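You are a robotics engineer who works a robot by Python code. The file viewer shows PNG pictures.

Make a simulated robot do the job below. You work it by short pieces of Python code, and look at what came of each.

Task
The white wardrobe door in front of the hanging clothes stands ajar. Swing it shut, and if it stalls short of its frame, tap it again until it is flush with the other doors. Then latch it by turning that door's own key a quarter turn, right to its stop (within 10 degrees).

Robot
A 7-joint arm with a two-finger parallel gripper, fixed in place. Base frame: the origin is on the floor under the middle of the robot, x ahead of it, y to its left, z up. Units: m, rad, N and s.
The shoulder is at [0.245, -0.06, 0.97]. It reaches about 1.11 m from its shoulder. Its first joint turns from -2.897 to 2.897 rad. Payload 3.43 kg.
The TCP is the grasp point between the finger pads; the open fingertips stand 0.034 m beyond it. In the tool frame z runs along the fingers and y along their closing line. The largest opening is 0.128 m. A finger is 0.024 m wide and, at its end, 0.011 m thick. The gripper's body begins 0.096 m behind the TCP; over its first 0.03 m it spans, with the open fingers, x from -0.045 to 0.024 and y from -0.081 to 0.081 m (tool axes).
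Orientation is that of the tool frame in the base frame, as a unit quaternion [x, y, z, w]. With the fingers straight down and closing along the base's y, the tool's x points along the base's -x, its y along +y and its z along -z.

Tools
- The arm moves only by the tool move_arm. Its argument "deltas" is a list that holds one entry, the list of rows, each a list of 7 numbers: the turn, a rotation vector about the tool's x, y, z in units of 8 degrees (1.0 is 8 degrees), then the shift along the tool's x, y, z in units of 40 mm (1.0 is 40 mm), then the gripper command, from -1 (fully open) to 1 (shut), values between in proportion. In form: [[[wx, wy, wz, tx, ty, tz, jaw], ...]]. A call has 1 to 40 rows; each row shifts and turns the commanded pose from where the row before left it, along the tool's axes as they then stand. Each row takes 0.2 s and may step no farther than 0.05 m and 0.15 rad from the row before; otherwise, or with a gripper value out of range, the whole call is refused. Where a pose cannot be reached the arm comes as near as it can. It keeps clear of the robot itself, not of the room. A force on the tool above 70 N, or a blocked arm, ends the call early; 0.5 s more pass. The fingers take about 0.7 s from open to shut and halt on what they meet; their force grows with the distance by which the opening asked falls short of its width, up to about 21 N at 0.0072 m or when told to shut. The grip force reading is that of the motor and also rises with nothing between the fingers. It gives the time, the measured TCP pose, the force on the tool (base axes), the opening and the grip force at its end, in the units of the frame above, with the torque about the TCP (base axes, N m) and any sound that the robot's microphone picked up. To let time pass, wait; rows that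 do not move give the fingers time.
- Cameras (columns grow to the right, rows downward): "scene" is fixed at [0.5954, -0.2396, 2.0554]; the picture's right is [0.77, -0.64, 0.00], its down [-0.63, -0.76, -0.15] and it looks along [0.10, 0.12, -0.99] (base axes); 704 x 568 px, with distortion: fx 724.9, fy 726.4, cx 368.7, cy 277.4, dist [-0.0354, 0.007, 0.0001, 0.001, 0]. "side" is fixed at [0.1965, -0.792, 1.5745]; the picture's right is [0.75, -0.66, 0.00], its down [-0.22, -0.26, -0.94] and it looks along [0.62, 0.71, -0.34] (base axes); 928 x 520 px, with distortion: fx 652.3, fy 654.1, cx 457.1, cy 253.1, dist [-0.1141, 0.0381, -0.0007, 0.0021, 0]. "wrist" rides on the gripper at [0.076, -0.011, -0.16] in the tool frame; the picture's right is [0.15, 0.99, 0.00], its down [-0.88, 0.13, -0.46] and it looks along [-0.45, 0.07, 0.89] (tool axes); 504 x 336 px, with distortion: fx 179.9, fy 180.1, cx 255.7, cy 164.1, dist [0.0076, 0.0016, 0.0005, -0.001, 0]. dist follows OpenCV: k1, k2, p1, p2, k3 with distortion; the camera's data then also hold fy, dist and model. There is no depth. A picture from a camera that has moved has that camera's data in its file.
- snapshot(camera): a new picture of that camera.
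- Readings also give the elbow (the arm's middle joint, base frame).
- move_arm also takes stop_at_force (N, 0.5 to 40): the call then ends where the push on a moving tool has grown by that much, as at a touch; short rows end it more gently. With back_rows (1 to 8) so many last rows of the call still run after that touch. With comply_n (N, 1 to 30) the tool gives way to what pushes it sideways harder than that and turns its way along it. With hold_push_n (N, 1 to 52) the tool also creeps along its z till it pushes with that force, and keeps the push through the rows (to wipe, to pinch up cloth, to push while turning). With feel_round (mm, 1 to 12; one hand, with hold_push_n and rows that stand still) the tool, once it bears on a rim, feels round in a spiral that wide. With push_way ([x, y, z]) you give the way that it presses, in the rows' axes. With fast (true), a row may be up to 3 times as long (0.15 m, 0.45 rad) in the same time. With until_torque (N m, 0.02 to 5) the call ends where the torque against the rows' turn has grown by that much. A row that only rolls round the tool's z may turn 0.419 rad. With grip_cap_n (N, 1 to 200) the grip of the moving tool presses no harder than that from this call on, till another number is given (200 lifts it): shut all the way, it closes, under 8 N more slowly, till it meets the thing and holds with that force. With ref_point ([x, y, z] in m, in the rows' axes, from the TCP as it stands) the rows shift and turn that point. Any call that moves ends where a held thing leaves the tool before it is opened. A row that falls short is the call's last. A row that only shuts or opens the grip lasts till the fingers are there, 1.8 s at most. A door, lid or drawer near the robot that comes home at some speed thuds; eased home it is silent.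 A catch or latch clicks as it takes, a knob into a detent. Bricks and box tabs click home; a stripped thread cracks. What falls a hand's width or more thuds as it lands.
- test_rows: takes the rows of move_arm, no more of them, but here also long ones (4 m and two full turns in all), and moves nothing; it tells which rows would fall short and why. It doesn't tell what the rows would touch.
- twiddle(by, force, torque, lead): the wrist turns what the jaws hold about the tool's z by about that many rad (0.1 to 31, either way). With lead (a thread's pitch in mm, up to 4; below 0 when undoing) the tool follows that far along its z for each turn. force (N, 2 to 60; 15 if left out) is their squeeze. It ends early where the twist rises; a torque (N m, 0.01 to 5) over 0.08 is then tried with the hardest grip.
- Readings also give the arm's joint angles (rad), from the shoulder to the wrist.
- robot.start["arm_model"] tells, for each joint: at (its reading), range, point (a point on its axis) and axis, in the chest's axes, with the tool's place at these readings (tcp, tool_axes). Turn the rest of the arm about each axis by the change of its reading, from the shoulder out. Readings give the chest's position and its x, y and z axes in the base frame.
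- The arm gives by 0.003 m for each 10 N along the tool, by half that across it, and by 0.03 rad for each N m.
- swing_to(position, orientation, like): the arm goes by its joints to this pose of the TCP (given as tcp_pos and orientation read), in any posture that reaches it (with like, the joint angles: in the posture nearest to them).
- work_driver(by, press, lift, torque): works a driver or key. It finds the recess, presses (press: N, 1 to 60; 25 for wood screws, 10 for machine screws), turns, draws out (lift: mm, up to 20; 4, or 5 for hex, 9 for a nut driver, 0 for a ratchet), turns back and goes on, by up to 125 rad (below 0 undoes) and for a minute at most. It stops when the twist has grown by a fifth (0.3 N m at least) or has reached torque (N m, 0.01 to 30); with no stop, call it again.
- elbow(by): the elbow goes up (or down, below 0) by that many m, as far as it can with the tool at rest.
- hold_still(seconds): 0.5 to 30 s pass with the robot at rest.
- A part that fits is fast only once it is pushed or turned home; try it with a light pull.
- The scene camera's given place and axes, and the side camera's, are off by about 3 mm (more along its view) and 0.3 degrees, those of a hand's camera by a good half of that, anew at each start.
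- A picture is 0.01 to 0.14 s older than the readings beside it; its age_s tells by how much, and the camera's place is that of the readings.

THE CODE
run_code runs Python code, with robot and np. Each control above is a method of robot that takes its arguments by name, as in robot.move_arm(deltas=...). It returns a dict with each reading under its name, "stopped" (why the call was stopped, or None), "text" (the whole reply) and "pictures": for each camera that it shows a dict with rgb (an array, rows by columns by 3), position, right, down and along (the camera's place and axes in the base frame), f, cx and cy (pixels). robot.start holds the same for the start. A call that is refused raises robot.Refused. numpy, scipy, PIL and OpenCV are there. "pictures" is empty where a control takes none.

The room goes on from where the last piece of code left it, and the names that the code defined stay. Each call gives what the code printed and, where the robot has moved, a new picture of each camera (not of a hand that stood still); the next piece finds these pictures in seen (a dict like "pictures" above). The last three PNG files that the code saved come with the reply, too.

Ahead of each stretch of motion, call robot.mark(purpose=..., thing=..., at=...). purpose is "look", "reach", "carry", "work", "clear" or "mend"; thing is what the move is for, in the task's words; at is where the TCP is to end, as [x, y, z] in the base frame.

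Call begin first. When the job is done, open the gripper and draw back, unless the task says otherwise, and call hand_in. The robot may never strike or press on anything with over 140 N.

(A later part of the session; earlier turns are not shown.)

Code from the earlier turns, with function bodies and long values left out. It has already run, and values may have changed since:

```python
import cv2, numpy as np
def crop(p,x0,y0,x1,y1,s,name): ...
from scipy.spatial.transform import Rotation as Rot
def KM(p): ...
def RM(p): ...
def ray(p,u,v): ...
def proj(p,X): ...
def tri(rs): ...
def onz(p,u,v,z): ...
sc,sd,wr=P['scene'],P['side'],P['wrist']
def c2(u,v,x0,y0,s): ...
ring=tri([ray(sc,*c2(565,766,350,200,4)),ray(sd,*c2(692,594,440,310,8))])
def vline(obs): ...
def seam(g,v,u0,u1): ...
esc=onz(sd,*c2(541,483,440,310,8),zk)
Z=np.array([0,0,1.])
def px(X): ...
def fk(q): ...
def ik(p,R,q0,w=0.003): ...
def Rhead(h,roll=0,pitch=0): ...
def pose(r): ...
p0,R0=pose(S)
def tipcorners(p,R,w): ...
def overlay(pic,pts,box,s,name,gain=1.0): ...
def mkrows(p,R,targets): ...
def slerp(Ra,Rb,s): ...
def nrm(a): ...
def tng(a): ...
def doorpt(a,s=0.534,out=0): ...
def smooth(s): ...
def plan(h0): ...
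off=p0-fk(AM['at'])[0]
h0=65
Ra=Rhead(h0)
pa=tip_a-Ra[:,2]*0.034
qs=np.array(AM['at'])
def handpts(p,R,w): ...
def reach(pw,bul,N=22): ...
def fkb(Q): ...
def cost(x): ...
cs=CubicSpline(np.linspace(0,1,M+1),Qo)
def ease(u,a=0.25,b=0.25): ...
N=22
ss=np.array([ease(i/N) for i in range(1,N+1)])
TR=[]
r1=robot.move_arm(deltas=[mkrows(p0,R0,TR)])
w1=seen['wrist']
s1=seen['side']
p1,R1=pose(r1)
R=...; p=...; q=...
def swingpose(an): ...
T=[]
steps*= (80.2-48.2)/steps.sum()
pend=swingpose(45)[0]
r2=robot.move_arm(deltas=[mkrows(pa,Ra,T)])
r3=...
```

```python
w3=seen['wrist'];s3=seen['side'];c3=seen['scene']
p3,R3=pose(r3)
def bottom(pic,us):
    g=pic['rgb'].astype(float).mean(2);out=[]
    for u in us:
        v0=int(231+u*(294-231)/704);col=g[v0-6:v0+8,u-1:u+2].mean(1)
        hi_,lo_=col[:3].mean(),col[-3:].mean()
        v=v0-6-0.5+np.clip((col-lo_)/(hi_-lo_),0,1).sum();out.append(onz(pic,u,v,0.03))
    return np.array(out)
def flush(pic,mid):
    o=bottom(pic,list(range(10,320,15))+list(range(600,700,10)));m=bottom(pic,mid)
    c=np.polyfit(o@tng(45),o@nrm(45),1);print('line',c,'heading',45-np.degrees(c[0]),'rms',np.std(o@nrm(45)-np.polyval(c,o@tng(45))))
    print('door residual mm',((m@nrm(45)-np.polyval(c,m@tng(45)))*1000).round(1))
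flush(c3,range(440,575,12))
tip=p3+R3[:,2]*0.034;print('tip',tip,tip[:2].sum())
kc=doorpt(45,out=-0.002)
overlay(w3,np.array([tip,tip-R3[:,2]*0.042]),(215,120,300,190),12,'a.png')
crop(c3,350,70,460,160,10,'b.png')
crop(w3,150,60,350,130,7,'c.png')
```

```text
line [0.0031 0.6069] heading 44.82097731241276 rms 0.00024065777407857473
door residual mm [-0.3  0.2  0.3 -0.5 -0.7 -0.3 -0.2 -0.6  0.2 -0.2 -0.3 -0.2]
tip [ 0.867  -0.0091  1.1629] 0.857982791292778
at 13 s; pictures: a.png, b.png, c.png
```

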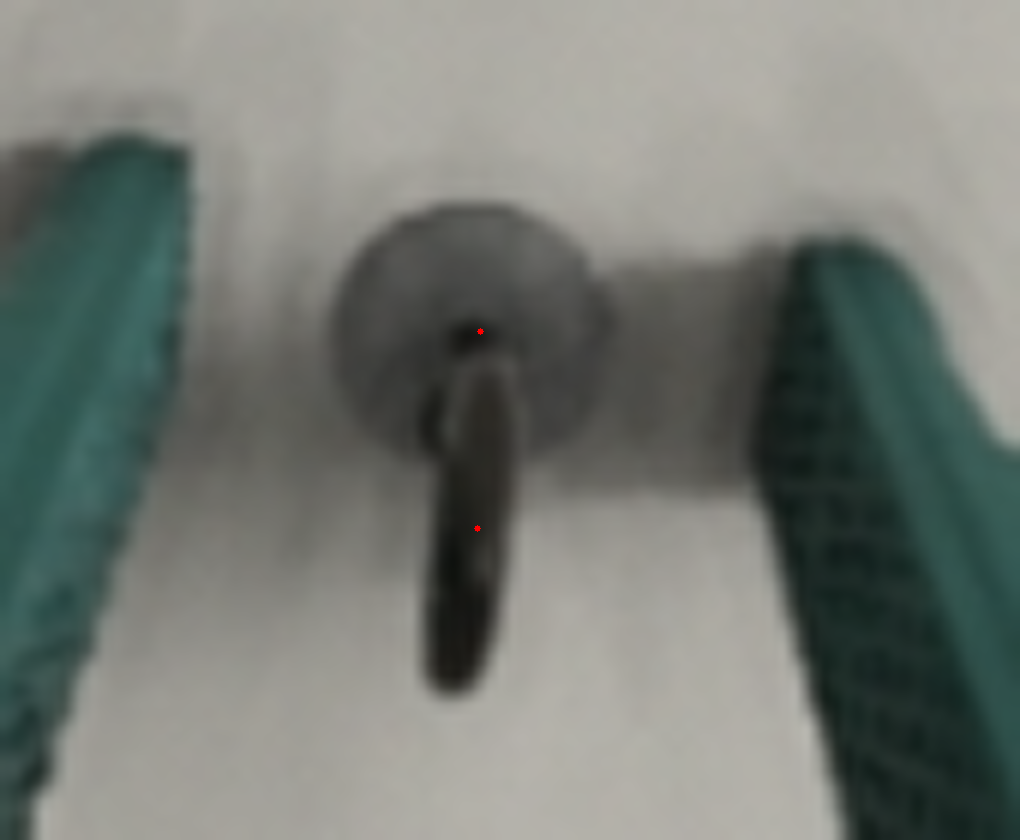

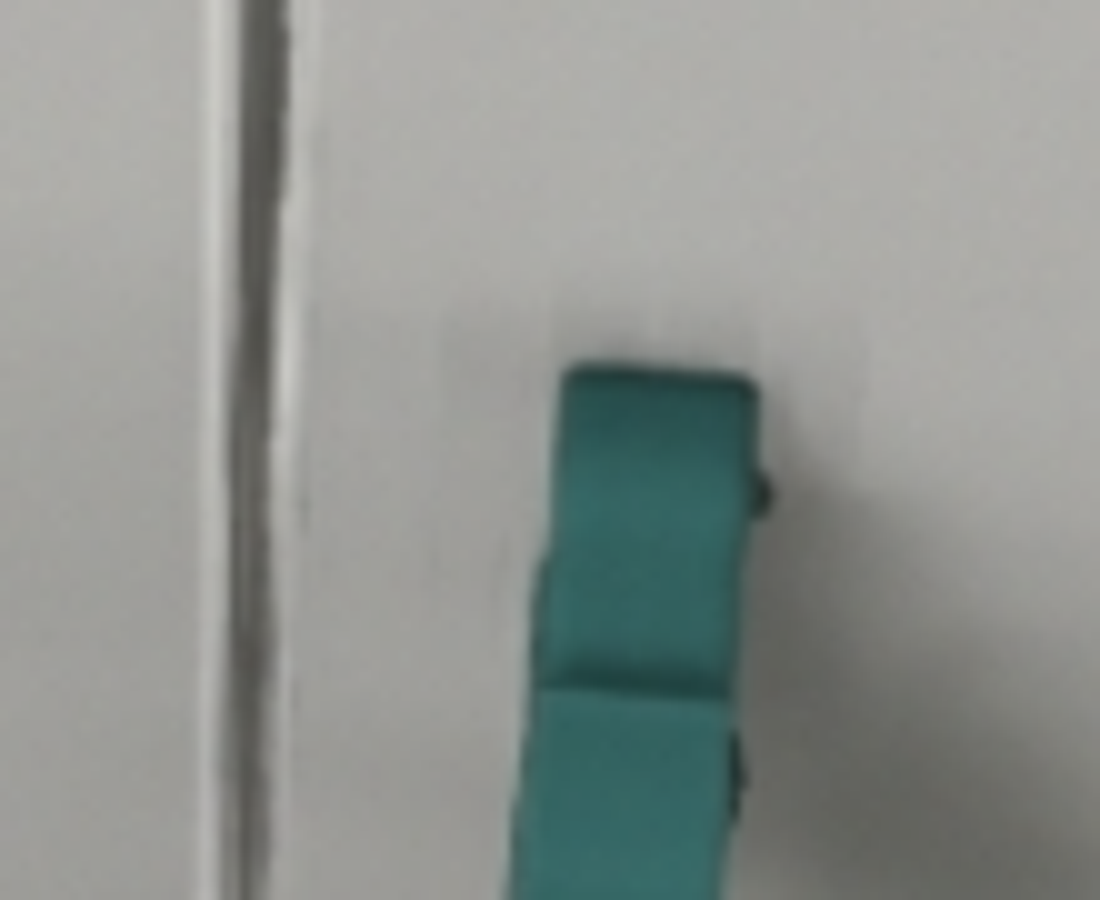

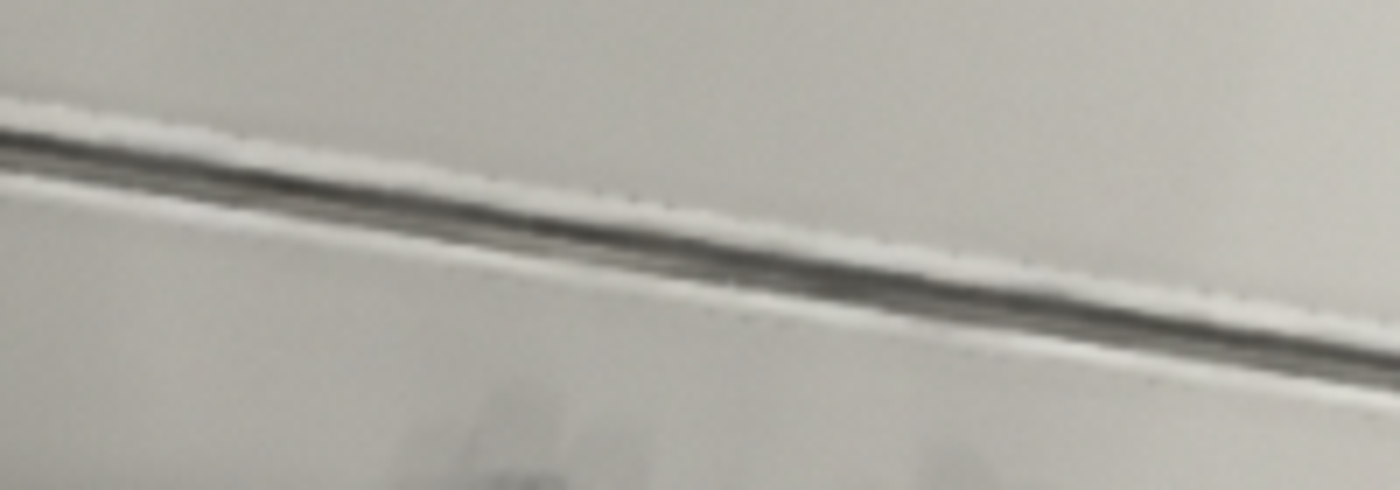

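```python
d=np.array([-0.0015,-0.0006,-0.030])
robot.mark(purpose='reach',thing="the door's key",at=[float(x) for x in p3+R3@d])
rows=[[0,0,0,*[float(x) for x in d*f/0.04],j] for f,j in ((0.3,0.15),(0.45,0.45),(0.25,0.75))]+[[0,0,0,0,0,0,1]]
r4=robot.move_arm(deltas=[rows]);print(r4['text'])
crop(r4['pictures']['wrist'],205,100,310,190,10,'a.png')
flush(r4['pictures']['scene'],range(450,575,12))
```

```text
clock: 15.1
tcp_pos: [0.8212, -0.0568, 1.1623]
orientation: [0.27, 0.653, 0.654, 0.27]
wrist_force: [1.1, -0.2, 0.1]
wrist_torque: [0.01, -0.08, 0.0]
width: 0.0058
gripper_force: 21.1
joint angles: [1.361, 1.525, 2.185, 2.194, 0.471, 0.031, 0.372]
elbow: [0.3719, -0.4975, 1.0153]
joints allow a turn about the tool's z of: [2.618, -3.491]
chest position: [0.258, 0.0004, 0.9653]
chest axes: [[0.9999, 0.0001, -0.0137], [-0.0001, 1.0, 0.0001], [0.0137, -0.0001, 0.9999]]
Traceback (most recent call last):
  File "code16", line 6, in <module>
    crop(r4['pictures']['wrist'],205,100,310,190,10,'a.png')
         ~~~~~~~~~~~~~~^^^^^^^^^
KeyError: 'wrist'
at 15 s; pictures: scene, wrist, side
```

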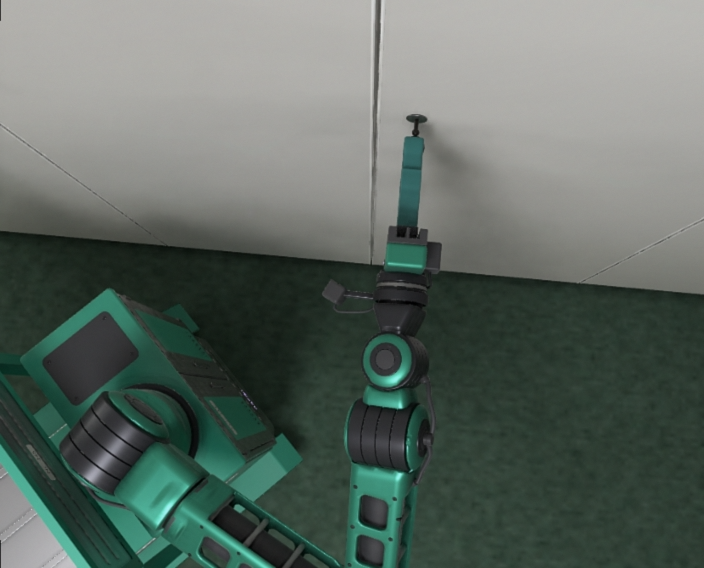

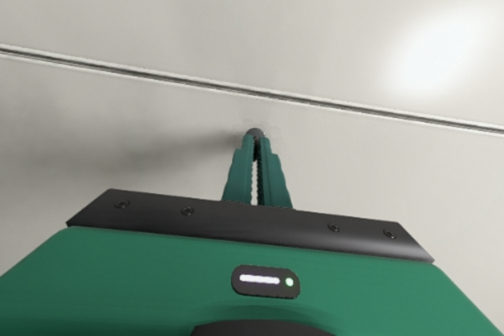

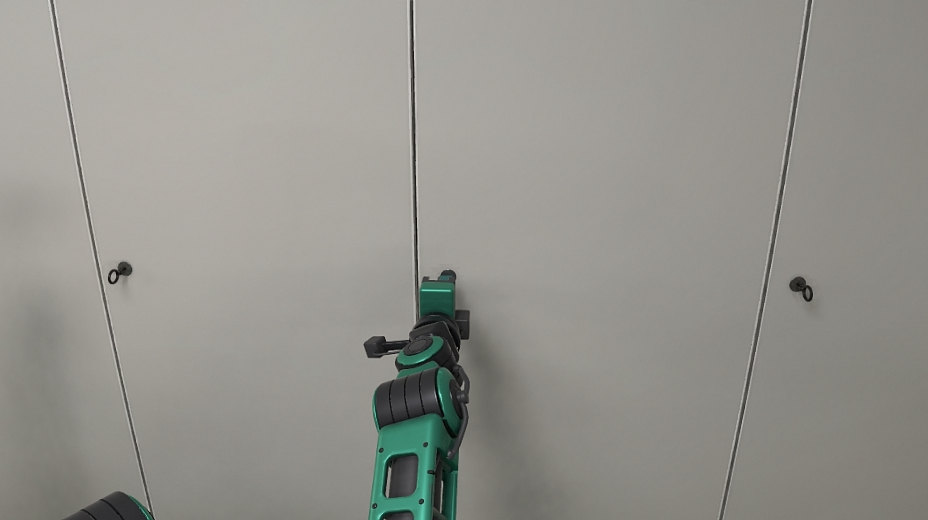

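```python
crop(seen['wrist'],215,110,300,190,10,'a.png')
crop(seen['scene'],385,100,445,175,12,'b.png')
flush(seen['scene'],range(450,575,12))
```

```text
line [0.0031 0.6069] heading 44.820897947930405 rms 0.0002380270661919888
door residual mm [-0.3 -0.1 -0.2 -0.9 -0.1 -0.3 -0.1 -0.1  0.  -0.1 -0.3]
at 15 s; pictures: a.png, b.png
```

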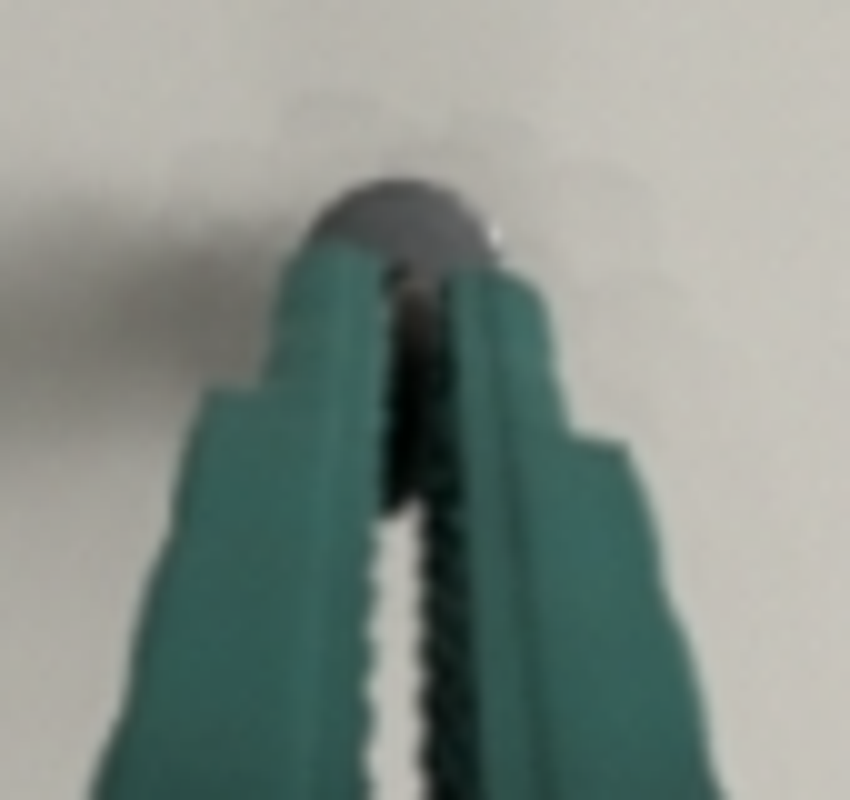

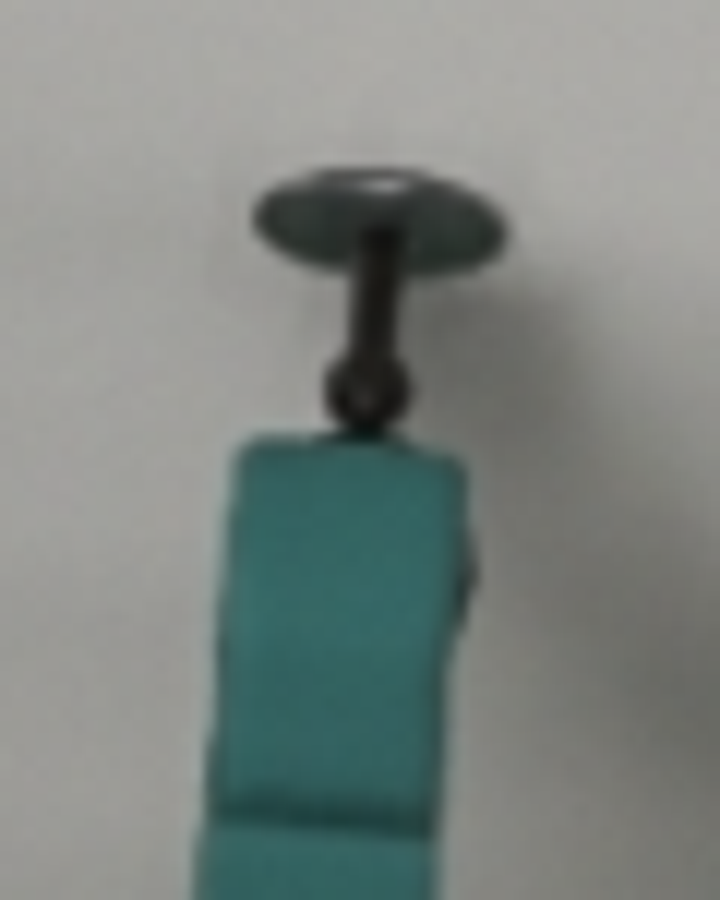

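```python
p4,R4=pose(r4)
st=[2,3,5,7,8,8,8,8,8,8,7,6,5,4,3,3,3,2,2]
robot.mark(purpose='work',thing="the door's key",at=[float(x) for x in p4])
r5=robot.move_arm(deltas=[[[0,0,-a/8,0,0,0,1] for a in st]],until_torque=0.22,ref_point=[-0.0012,0,0]);print(r5['text'])
p5,R5=pose(r5);print('turned',np.degrees(Rot.from_matrix(R4.T@R5).as_rotvec()),'torque tool',R5.T@np.array(r5['wrist_torque']))
```

```text
clock: 18.9
tcp_pos: [0.8221, -0.0574, 1.1605]
orientation: [-0.271, 0.652, 0.271, 0.655]
wrist_force: [-0.6, -0.5, 2.5]
wrist_torque: [0.12, 0.45, 0.07]
width: 0.0057
gripper_force: 20.7
joint angles: [1.421, 1.436, 2.08, 2.197, 0.318, 0.037, -1.178]
elbow: [0.3486, -0.4988, 1.0538]
joints allow a turn about the tool's z of: [4.189, -1.92]
chest position: [0.2579, 0.0004, 0.9653]
chest axes: [[0.9999, 0.0, -0.0137], [0.0, 1.0, 0.0001], [0.0137, -0.0001, 0.9999]]
heard: click
stopped in row 17: the torque grew by the amount asked; the commanded pose is now the measured one
turned [ -0.0732  -0.1617 -90.1241] torque tool [-0.0688  0.2329  0.4035]
at 19 s; pictures: scene, wrist, side
```

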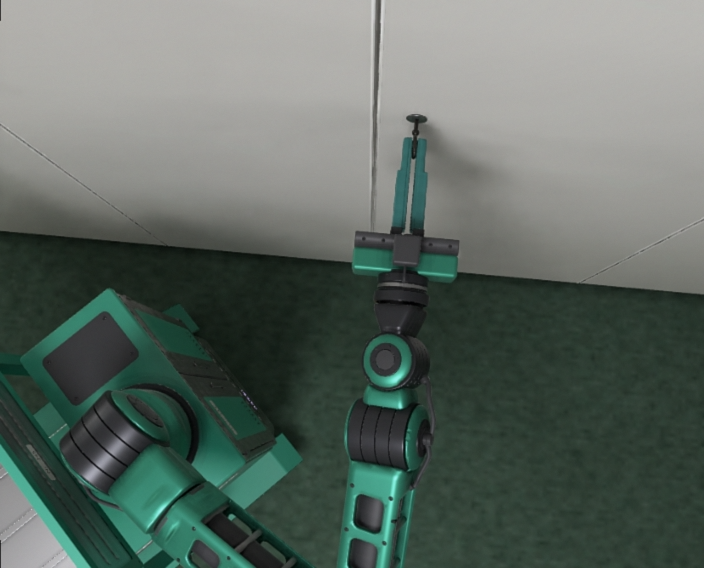

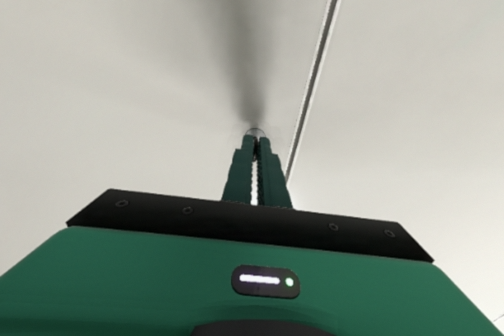

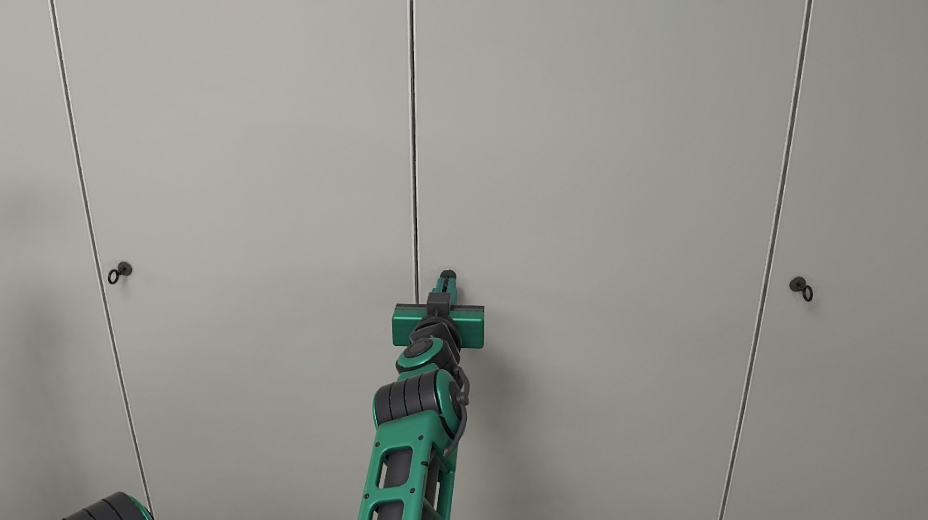

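```python
back=[0.008,0.02,0.03,0.032,0.028,0.016,0.006]
rows=[[0,0,0,0,0,0,0.4]]+[[0,0,0,0,0,-b/0.04,j] for b,j in zip(back,(0.2,-0.1,-0.4,-0.7,-1,-1,-1))]
t=robot.test_rows(deltas=[rows])['text'];print(t)
if 'every row is in reach' in t:
    robot.mark(purpose='clear',thing="the door's key",at=[float(x) for x in p5-R5[:,2]*sum(back)])
    r6=robot.move_arm(deltas=[rows]);print(r6['text'])
```

```text
every row is in reach
clock: 21.3
tcp_pos: [0.7225, -0.1546, 1.159]
orientation: [-0.274, 0.652, 0.265, 0.655]
wrist_force: [-0.2, -0.5, 0.3]
wrist_torque: [0.0, 0.04, -0.01]
width: 0.1276
gripper_force: 0.0
joint angles: [1.733, 1.531, 2.166, 2.271, 0.312, 0.297, -1.168]
elbow: [0.206, -0.5134, 1.0137]
joints allow a turn about the tool's z of: [4.189, -1.745]
chest position: [0.2579, 0.0004, 0.9653]
chest axes: [[0.9999, 0.0, -0.0137], [0.0, 1.0, 0.0001], [0.0137, -0.0001, 0.9999]]
at 21 s; pictures: scene, wrist, side
```

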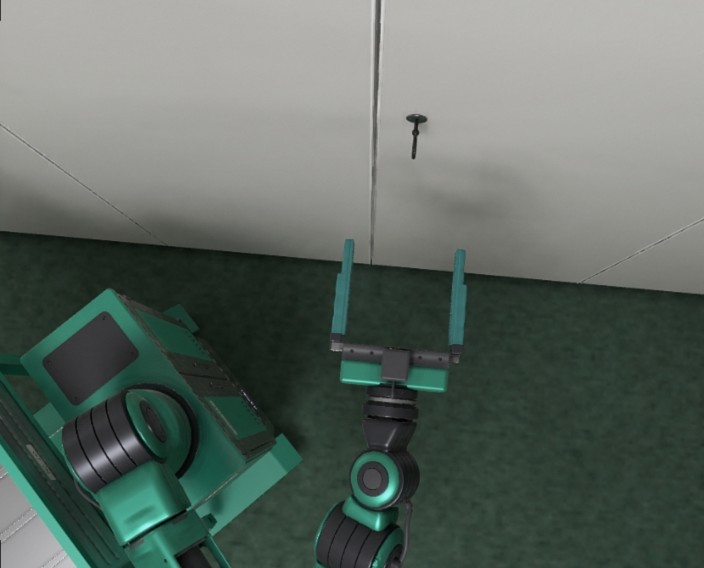

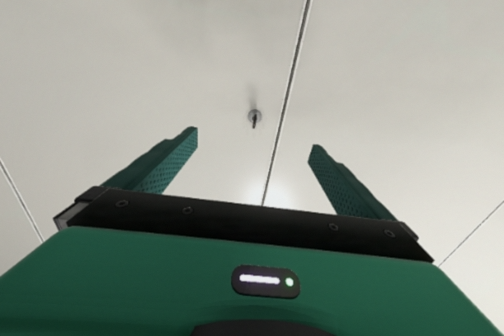

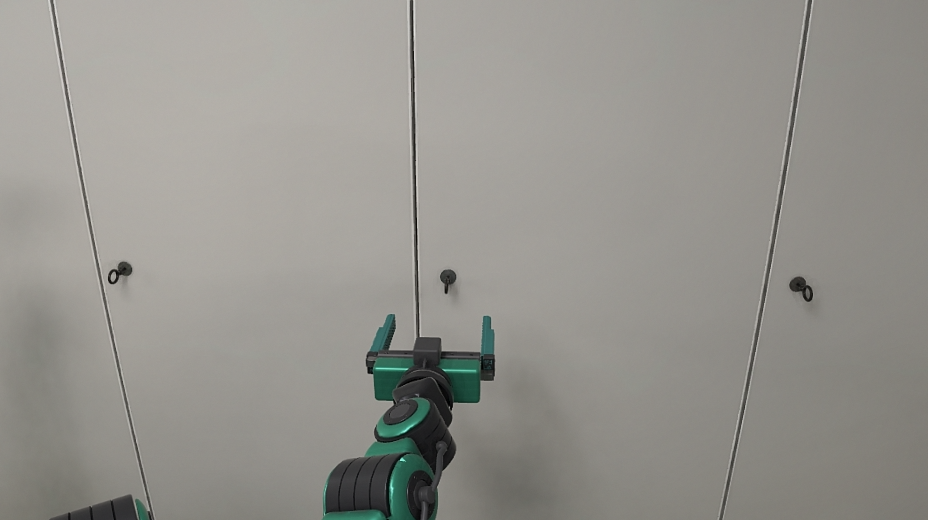

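```python
flush(seen['scene'],list(range(385,445,12))+list(range(478,575,12)))
c6,s6=seen['scene'],seen['side']
rc6=tri([ray(c6,414.5,147),ray(s6,446.5,287.5)]);print(rc6)
th=np.linspace(0,2*np.pi,16,endpoint=False)
ringpts=rc6[0]+np.outer(np.cos(th),nrm(44.8))*0.0135+np.outer(np.sin(th),Z)*0.011
overlay(c6,ringpts,(395,105,440,168),14,'a.png',1.5);overlay(s6,ringpts,(428,262,468,302),20,'b.png',1.5)
```

```text
line [0.0031 0.6069] heading 44.82006857491899 rms 0.00022533527801566706
door residual mm [-0.   0.1 -0.  -0.6 -0.1 -0.4 -0.7 -0.3 -0.2 -0.2  0.1 -0.2 -0.4 -0.1]
(array([ 0.8383, -0.0387,  1.1563]), [np.float64(0.0018535529715659118), np.float64(0.0018535529715656383)])
at 21 s; pictures: a.png, b.png
```

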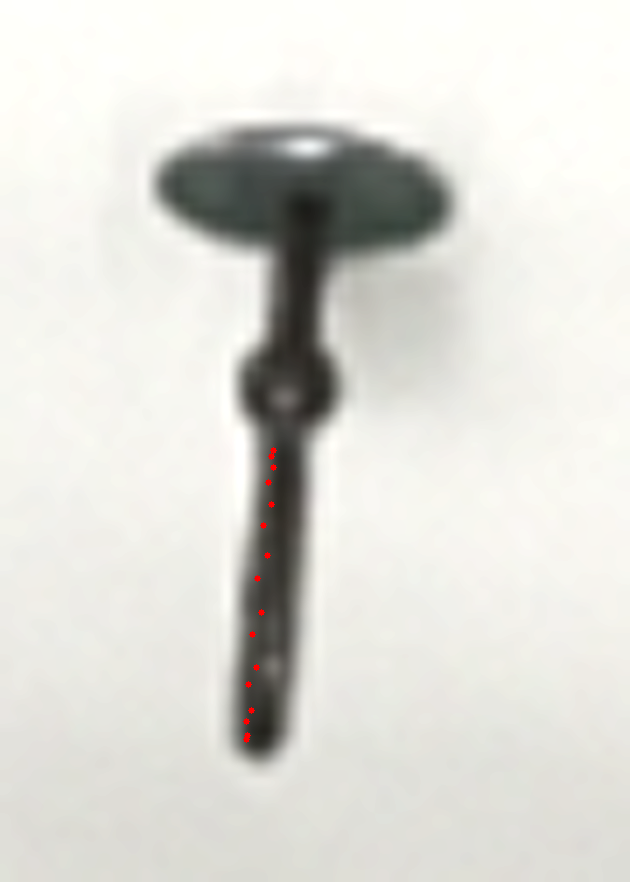

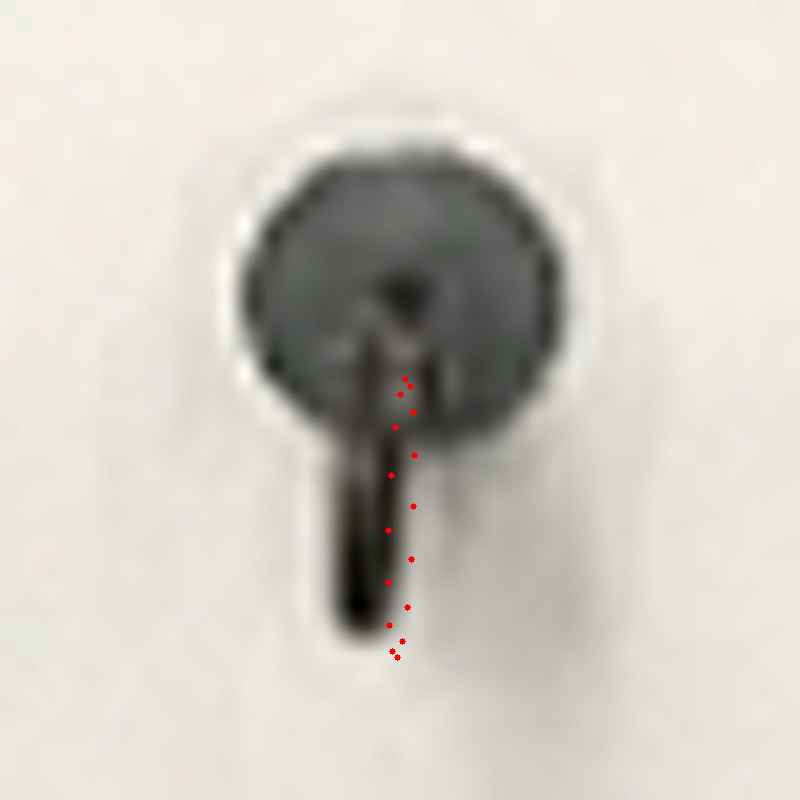

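Request:
hand_in()

```text
Handed in.
```

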